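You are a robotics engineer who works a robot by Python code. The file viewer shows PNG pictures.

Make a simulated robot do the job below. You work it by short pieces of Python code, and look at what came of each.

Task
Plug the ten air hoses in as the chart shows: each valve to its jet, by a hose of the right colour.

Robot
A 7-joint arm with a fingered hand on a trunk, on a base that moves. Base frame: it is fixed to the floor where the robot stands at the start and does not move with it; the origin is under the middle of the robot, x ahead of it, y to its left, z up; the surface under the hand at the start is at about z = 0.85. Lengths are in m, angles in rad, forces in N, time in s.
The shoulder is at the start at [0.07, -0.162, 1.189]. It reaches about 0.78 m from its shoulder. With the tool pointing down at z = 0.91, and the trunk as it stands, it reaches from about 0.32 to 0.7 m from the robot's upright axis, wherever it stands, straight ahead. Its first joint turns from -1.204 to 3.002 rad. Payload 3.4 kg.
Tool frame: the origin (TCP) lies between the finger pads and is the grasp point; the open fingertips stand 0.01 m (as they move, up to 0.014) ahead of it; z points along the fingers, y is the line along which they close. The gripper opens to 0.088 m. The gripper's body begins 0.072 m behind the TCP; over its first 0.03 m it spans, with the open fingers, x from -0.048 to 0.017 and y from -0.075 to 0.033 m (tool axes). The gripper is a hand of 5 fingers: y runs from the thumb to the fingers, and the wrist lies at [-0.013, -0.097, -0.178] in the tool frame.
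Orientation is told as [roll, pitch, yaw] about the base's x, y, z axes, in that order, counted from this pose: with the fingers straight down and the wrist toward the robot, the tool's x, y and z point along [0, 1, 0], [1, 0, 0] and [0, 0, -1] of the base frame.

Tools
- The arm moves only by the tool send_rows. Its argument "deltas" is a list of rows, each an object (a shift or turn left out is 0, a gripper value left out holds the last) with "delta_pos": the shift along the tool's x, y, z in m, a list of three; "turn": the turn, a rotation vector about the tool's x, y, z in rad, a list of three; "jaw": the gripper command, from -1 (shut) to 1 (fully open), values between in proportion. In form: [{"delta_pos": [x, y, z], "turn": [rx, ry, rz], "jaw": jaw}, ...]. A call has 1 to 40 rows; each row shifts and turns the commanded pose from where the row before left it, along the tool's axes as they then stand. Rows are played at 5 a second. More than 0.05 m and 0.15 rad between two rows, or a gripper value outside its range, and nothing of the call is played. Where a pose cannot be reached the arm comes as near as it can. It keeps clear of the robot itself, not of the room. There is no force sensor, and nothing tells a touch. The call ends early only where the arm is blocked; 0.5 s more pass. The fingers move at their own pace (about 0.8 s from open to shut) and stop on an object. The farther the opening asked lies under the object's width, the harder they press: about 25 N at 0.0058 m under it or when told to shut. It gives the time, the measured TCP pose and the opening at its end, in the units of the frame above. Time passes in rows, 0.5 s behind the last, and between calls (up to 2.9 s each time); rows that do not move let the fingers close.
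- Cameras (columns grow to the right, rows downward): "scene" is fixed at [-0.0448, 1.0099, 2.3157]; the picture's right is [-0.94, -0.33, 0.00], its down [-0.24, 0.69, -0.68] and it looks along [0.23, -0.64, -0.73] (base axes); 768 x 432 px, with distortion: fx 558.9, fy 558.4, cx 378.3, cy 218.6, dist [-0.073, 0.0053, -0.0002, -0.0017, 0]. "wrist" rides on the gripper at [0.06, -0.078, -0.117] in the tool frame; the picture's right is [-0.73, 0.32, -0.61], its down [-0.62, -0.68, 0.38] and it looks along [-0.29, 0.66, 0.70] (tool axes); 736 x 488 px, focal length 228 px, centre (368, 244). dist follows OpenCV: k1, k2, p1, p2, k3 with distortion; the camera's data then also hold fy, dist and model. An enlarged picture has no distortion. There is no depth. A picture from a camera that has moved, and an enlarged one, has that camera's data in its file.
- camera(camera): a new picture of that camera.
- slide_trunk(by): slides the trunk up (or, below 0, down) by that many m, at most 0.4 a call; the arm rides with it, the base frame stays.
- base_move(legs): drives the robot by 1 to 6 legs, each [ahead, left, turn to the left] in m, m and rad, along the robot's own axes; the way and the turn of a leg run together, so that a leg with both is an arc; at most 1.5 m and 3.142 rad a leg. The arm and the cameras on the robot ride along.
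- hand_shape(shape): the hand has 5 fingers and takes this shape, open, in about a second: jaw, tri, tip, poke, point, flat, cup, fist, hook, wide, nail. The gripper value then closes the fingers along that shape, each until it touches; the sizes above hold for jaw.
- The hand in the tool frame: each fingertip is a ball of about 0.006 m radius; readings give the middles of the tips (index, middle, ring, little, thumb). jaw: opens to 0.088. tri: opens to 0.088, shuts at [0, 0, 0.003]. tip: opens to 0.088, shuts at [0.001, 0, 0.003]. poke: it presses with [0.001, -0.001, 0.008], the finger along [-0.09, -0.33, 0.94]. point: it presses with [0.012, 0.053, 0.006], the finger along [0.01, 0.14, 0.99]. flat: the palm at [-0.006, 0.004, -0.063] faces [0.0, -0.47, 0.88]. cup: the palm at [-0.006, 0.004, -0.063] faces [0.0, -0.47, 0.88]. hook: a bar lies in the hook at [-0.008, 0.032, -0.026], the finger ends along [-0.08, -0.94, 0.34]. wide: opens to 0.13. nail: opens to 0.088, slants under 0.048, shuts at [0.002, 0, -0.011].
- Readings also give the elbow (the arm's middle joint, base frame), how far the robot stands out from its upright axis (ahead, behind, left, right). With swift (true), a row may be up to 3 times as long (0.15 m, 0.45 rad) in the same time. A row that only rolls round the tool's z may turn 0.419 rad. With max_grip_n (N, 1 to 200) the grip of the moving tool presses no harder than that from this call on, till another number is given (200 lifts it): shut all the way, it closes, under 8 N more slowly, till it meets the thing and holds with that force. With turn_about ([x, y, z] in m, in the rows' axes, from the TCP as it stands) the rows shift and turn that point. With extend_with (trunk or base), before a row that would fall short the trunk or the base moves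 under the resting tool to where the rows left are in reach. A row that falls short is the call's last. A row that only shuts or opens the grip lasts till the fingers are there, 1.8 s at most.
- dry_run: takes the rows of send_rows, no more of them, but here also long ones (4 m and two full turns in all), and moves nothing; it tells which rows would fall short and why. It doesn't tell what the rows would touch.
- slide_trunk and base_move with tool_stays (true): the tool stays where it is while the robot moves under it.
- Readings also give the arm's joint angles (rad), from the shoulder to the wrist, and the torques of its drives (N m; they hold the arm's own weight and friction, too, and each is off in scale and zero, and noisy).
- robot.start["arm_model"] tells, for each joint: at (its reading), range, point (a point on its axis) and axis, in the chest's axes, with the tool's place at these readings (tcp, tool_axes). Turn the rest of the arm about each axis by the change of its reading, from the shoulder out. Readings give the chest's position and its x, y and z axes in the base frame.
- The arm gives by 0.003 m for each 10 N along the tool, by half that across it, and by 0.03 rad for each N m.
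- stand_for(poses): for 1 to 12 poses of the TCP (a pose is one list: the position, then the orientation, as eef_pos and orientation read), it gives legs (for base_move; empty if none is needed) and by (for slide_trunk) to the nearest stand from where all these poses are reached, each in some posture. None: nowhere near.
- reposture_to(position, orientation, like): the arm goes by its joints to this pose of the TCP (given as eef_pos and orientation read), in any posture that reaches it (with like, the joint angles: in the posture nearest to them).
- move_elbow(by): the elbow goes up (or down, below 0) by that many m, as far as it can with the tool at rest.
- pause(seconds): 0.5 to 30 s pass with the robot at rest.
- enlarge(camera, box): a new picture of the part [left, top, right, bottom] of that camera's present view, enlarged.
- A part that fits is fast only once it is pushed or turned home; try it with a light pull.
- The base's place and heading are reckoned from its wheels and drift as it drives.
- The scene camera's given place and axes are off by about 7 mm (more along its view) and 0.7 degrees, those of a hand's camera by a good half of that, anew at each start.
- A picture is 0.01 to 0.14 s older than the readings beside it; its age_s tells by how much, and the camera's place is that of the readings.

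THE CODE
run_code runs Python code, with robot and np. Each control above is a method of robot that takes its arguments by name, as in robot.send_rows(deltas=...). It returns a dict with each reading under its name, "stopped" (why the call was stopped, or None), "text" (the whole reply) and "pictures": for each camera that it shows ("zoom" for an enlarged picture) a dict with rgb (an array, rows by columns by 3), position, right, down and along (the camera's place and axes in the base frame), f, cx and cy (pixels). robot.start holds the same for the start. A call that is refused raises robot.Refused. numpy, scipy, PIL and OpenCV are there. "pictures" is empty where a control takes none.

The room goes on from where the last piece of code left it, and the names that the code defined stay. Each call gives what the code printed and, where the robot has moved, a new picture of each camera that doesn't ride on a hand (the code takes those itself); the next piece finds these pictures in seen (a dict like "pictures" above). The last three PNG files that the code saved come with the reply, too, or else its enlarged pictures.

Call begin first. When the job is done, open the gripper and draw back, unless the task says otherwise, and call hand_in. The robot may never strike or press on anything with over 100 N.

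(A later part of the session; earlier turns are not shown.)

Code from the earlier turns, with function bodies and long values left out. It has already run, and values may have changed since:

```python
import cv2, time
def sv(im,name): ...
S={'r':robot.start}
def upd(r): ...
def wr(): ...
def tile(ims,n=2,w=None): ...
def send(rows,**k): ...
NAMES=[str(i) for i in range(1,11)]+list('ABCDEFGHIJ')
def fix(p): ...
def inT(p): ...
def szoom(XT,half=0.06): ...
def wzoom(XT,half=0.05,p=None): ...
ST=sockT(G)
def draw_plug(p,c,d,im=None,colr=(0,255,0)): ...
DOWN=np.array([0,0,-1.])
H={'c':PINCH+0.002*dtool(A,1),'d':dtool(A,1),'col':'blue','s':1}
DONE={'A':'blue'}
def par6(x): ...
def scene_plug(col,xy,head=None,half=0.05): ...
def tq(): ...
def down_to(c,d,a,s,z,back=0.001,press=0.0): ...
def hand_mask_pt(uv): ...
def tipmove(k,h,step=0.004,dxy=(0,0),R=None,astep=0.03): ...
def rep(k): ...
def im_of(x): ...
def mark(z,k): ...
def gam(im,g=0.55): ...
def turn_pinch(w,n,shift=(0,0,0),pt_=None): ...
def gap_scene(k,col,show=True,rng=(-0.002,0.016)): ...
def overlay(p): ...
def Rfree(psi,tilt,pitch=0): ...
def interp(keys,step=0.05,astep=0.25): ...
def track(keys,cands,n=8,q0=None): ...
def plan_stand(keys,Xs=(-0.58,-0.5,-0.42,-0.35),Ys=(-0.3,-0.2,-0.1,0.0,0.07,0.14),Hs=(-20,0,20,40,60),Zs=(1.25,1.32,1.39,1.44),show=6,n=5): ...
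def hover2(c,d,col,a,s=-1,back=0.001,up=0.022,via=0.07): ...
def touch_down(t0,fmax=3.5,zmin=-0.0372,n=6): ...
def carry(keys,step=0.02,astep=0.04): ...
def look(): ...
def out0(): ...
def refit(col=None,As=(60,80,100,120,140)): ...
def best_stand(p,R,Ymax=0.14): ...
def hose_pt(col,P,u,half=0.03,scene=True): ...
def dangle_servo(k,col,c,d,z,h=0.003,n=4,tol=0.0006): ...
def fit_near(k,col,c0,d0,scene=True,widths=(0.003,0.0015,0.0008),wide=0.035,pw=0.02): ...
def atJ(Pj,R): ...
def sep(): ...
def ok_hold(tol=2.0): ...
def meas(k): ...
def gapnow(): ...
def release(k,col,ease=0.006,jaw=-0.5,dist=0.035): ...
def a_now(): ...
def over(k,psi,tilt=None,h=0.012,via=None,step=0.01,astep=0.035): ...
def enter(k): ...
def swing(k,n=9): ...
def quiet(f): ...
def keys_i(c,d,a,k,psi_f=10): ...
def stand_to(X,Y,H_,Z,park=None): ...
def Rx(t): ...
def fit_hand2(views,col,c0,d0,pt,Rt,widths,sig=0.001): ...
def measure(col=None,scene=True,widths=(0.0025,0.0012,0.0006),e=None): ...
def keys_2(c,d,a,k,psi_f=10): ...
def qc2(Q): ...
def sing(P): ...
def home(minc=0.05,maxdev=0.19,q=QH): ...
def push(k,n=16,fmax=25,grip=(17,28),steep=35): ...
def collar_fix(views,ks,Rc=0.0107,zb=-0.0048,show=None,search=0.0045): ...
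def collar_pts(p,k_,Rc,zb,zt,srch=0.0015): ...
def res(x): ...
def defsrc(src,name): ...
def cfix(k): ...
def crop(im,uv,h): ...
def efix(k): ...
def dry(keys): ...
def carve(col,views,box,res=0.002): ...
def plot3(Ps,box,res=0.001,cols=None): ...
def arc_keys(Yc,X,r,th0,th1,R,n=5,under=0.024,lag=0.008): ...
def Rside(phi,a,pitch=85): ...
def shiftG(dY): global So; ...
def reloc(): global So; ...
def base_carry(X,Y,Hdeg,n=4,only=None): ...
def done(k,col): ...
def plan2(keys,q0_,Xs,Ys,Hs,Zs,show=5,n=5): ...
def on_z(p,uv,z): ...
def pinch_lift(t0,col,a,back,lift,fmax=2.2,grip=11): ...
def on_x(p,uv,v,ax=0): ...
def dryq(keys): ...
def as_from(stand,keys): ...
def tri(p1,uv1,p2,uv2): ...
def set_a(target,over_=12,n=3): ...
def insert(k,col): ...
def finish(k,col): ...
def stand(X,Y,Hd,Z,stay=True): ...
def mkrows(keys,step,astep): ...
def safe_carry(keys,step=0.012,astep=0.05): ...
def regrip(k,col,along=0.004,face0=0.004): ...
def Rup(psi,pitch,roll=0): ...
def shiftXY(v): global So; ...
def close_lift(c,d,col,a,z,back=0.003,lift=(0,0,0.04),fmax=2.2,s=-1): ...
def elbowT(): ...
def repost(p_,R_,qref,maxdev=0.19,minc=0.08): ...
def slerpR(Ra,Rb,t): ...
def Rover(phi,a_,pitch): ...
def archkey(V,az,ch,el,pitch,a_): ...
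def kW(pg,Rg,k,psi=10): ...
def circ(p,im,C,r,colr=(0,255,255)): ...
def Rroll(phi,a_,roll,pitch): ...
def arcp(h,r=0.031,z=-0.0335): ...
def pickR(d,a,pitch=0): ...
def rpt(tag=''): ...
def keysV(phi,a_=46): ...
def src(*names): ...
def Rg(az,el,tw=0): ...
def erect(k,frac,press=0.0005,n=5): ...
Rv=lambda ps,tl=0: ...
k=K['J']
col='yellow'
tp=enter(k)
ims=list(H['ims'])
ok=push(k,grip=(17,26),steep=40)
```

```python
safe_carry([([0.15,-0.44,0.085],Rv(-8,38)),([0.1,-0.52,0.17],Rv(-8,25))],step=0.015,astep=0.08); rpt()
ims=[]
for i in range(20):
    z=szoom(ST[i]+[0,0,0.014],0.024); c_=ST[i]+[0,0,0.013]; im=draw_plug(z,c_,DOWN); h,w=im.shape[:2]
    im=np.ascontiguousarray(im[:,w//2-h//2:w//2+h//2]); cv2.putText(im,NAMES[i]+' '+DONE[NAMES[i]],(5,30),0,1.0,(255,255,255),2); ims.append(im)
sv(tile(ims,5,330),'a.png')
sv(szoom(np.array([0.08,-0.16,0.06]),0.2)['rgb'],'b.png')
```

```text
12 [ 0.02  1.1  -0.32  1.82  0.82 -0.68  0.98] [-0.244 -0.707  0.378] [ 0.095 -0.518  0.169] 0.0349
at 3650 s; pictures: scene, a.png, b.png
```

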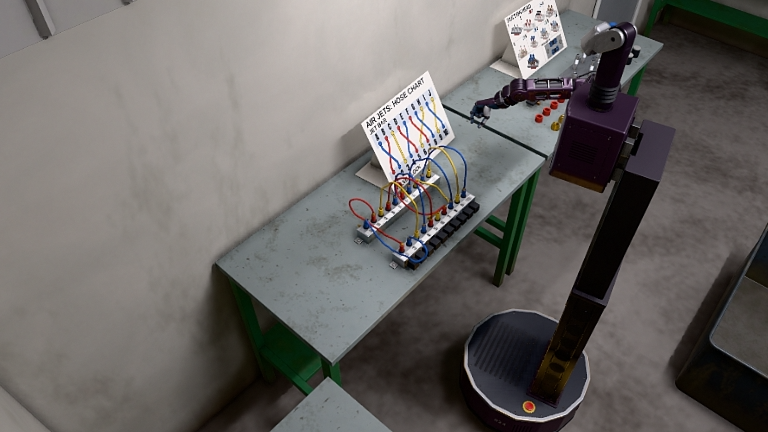

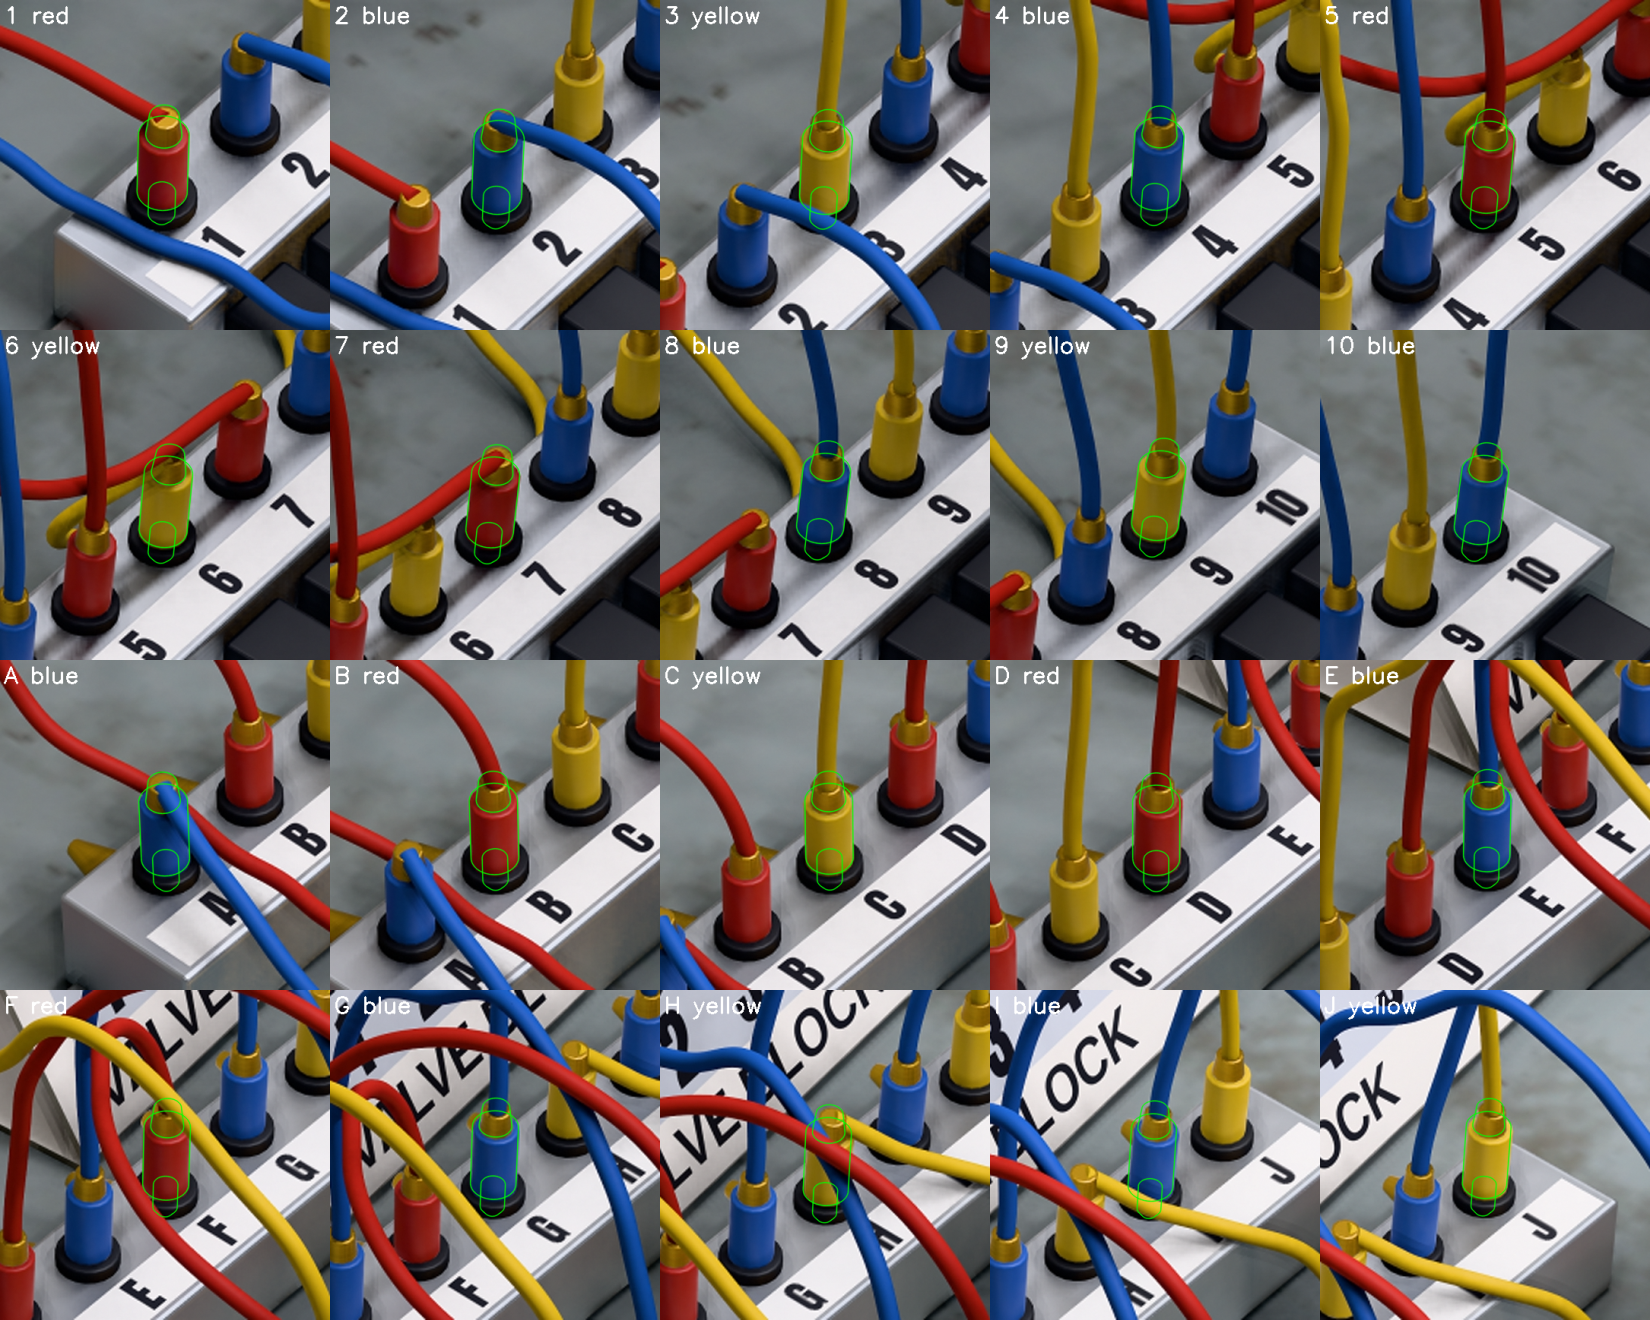

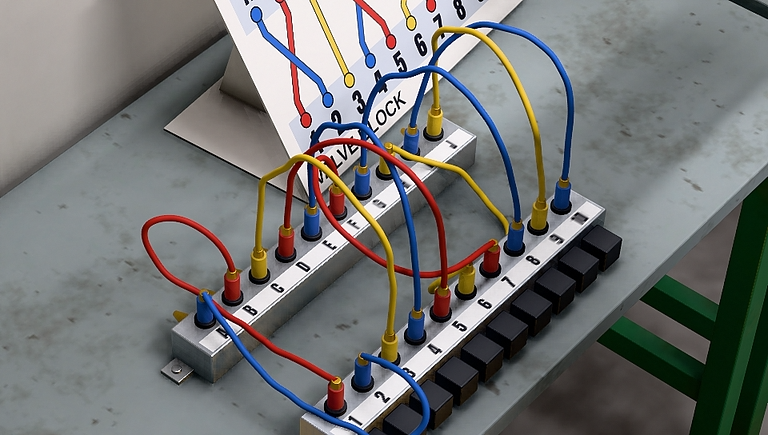

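```python
safe_carry([([0.02,-0.52,0.19],Rv(0,20))],step=0.025,astep=0.1)
stand(-0.62,-0.27,10,1.36); rpt()
kk=[([-0.07,-0.48,0.16],Rup(15,15)),([-0.11,-0.44,0.08],Rup(28,25))]
if dry(kk): safe_carry(kk,step=0.02,astep=0.08)
rpt(); w_=inT(fix(wr())); print(w_['position'].round(3))
ims=[wzoom(ST[i]*0.5+ST[i+2]*0.5+[0,0,0.015],0.05,w_)['rgb'] for i in (0,4,7,10,14,17)]
sv(tile(ims,2,900),'a.png'); sv(w_['rgb'],'b.png')
```

```text
base [-0.613  -0.2667  0.1682] None
chest 1.360 [ 0.7   0.94 -0.51  1.3   1.18 -1.    0.33] [ 0.025 -0.522  0.19 ]
 10 [ 0.7   0.94 -0.51  1.3   1.18 -1.    0.33] [-0.331 -0.629  0.334] [ 0.025 -0.522  0.19 ] 0.0349
3 rows every row is in reach
fingertips at the last pose, as now be
 10 [-0.06  0.97 -0.44  1.85  0.31 -0.3   0.59] [-0.459 -0.659  0.28 ] [-0.112 -0.438  0.08 ] 0.0349
[-0.256 -0.445  0.153]
at 3662 s; pictures: scene, a.png, b.png
```

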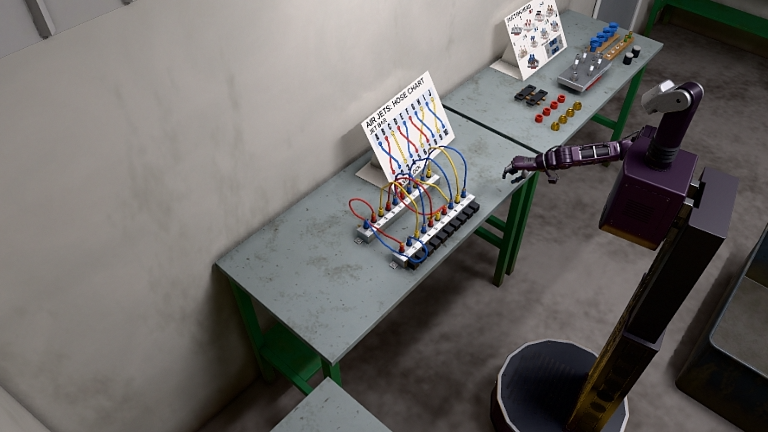

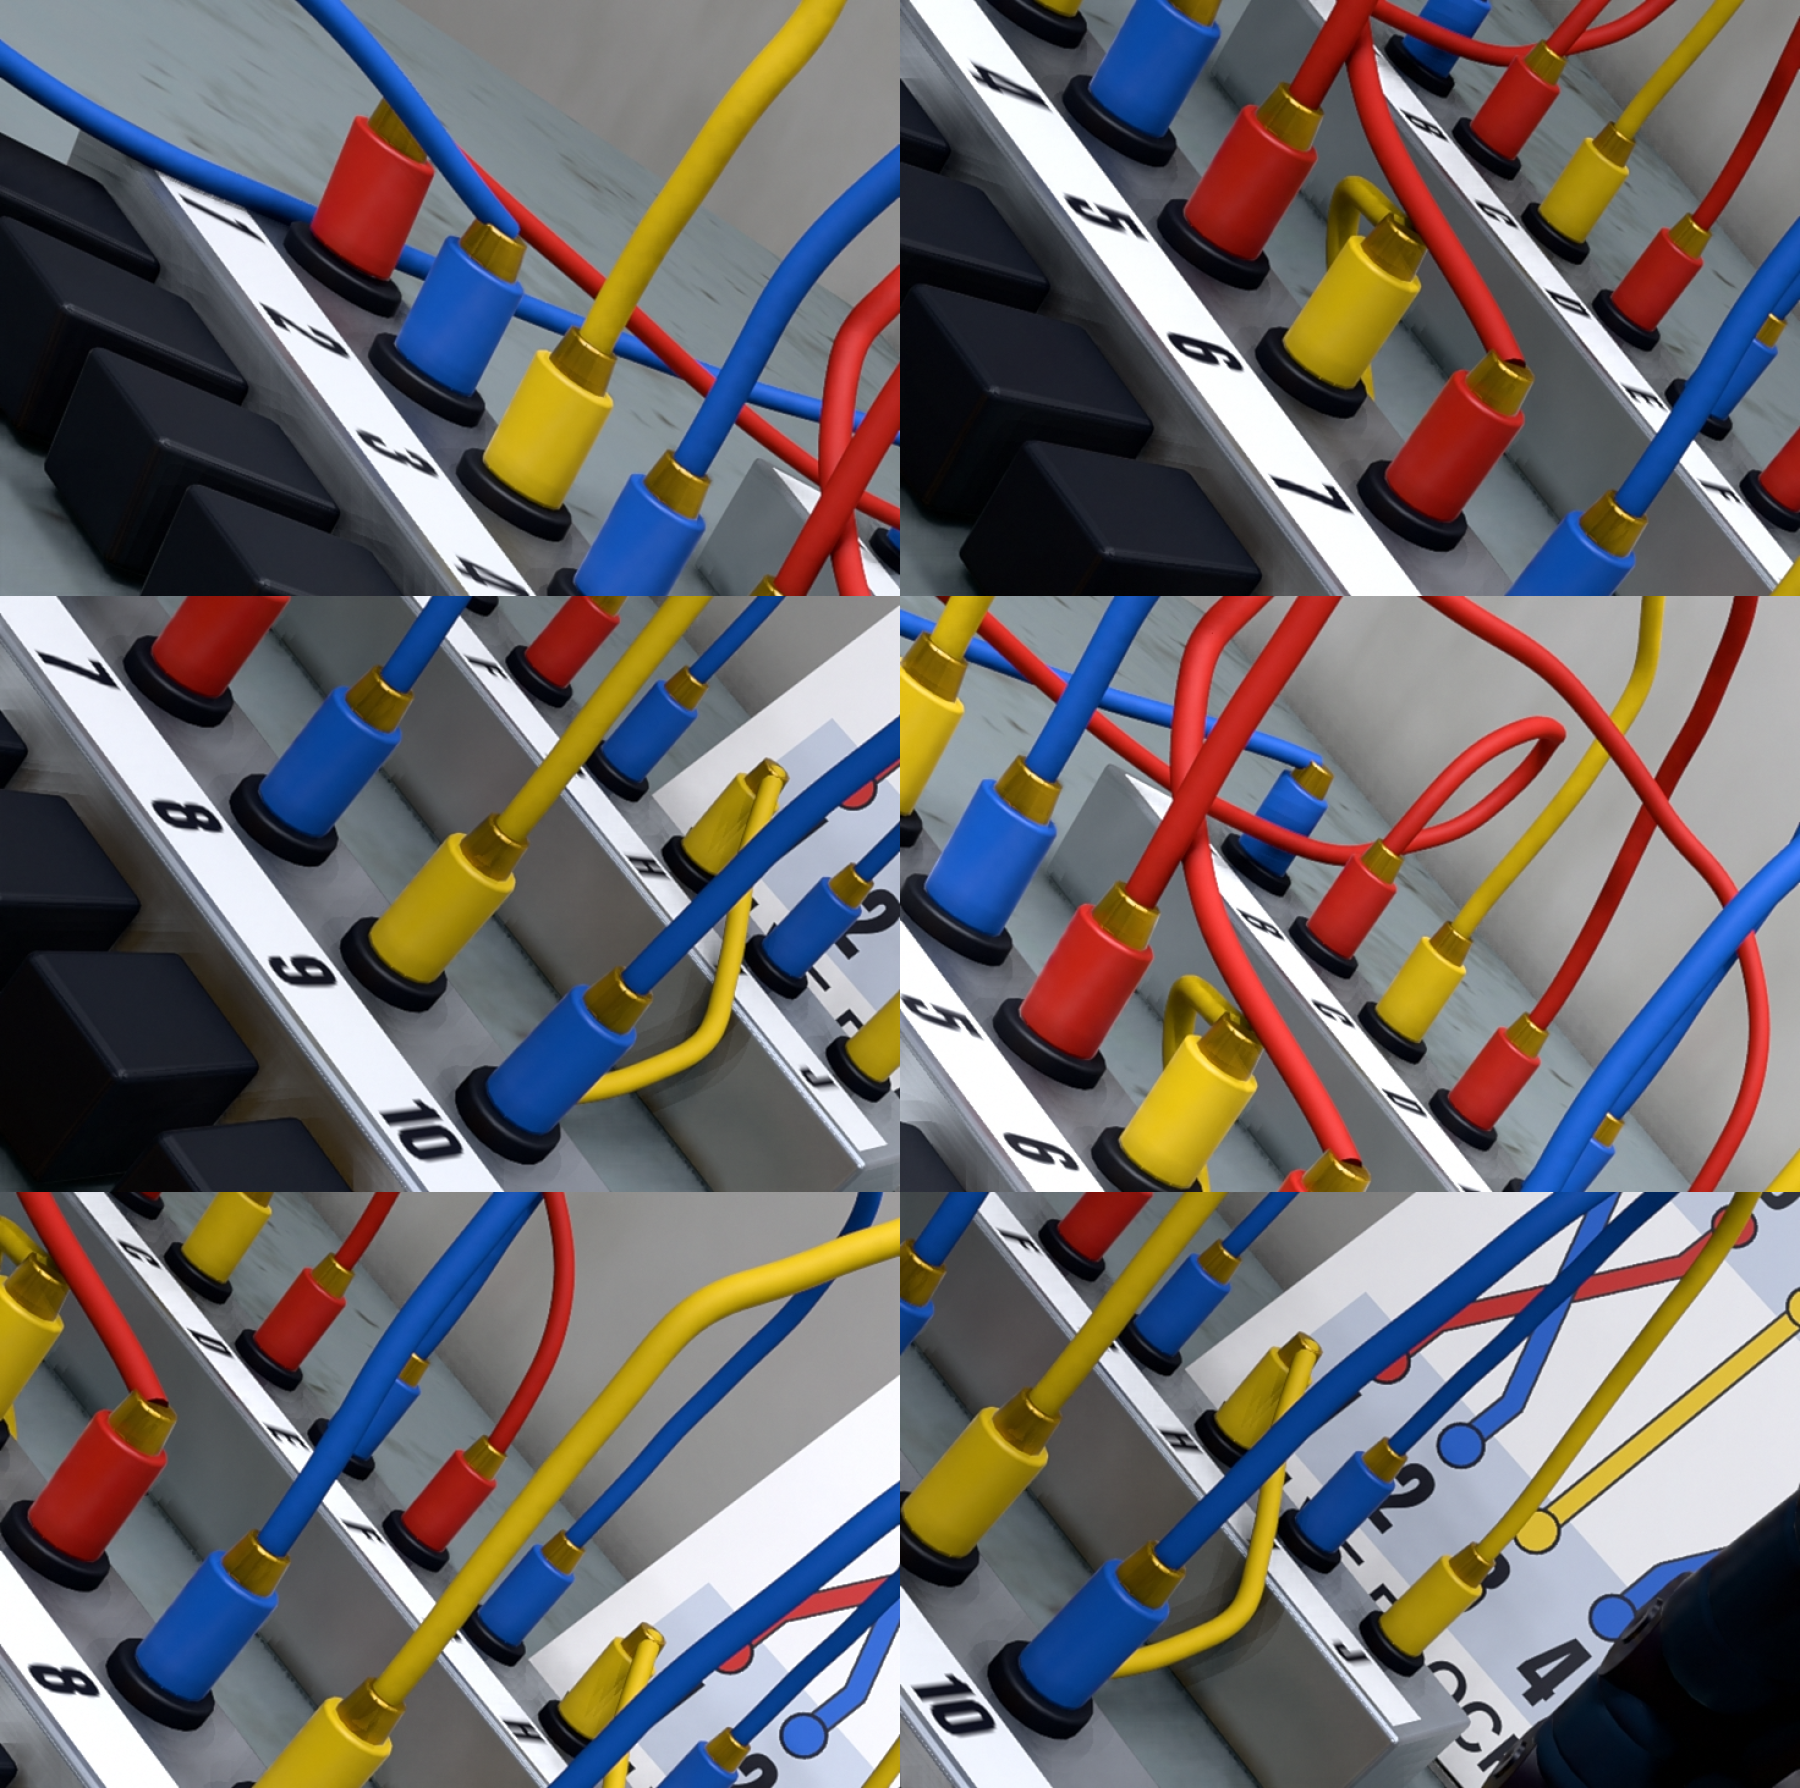

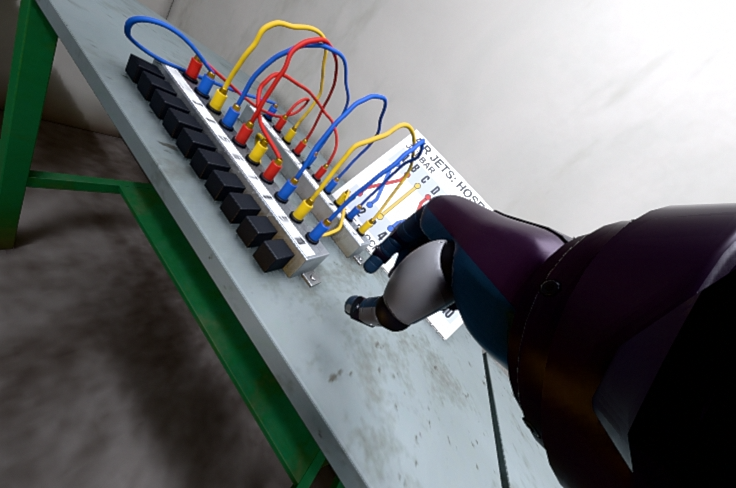

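```python
kk=[([-0.13,-0.48,0.18],Rup(15,15)),([-0.15,-0.54,0.25],Rv(0,20))]
if dry(kk): safe_carry(kk,step=0.025,astep=0.08)
send([{'jaw':1},{}]); upd(robot.pause(seconds=4)); rpt()
now=robot.camera(camera='scene')['pictures']['scene']['rgb']; st=robot.start['pictures']['scene']['rgb']
df=np.clip(np.abs(cv2.GaussianBlur(now,(3,3),0).astype(int)-cv2.GaussianBlur(st,(3,3),0).astype(int))*3,0,255).astype(np.uint8)
sv(tile([st,now,df,szoom(np.array([0.12,-0.2,0.08]),0.27)['rgb']],2,900),'a.png')
```

```text
3 rows every row is in reach
fingertips at the last pose, as now be
 10 [-0.67  1.3   0.65  2.09  1.28 -0.92  0.65] [-0.489 -0.717  0.4  ] [-0.151 -0.543  0.25 ] 0.1001
at 3674 s; pictures: scene, a.png
```

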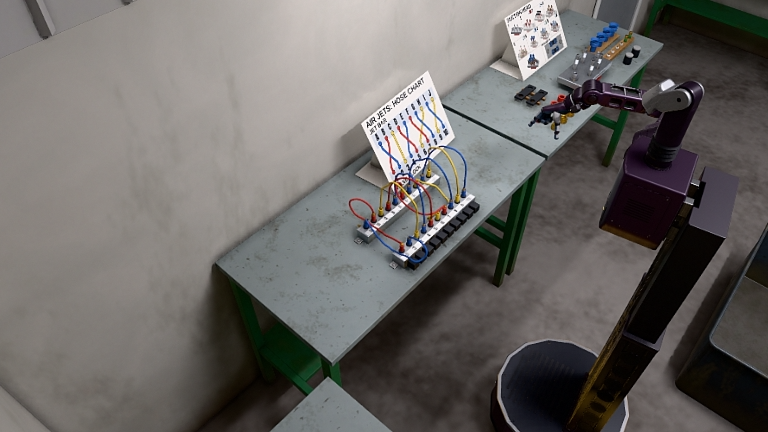

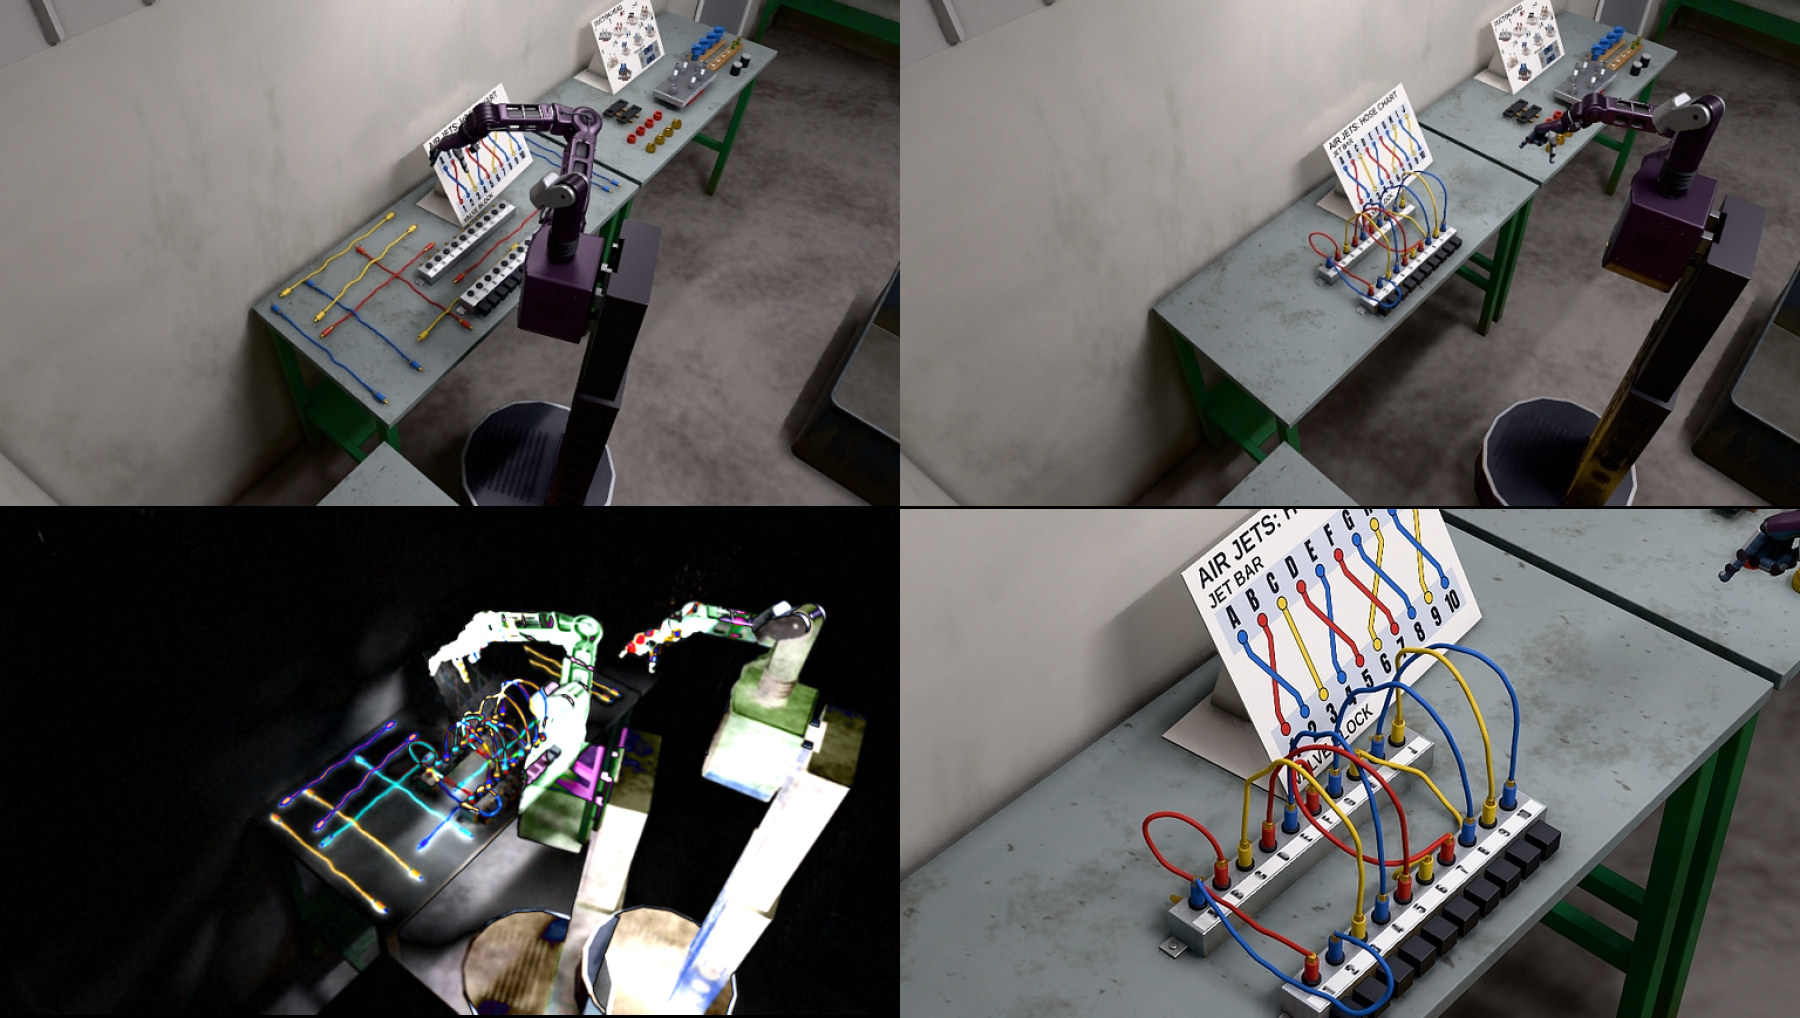

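Request:
hand_in()

```text
Handed in.
```

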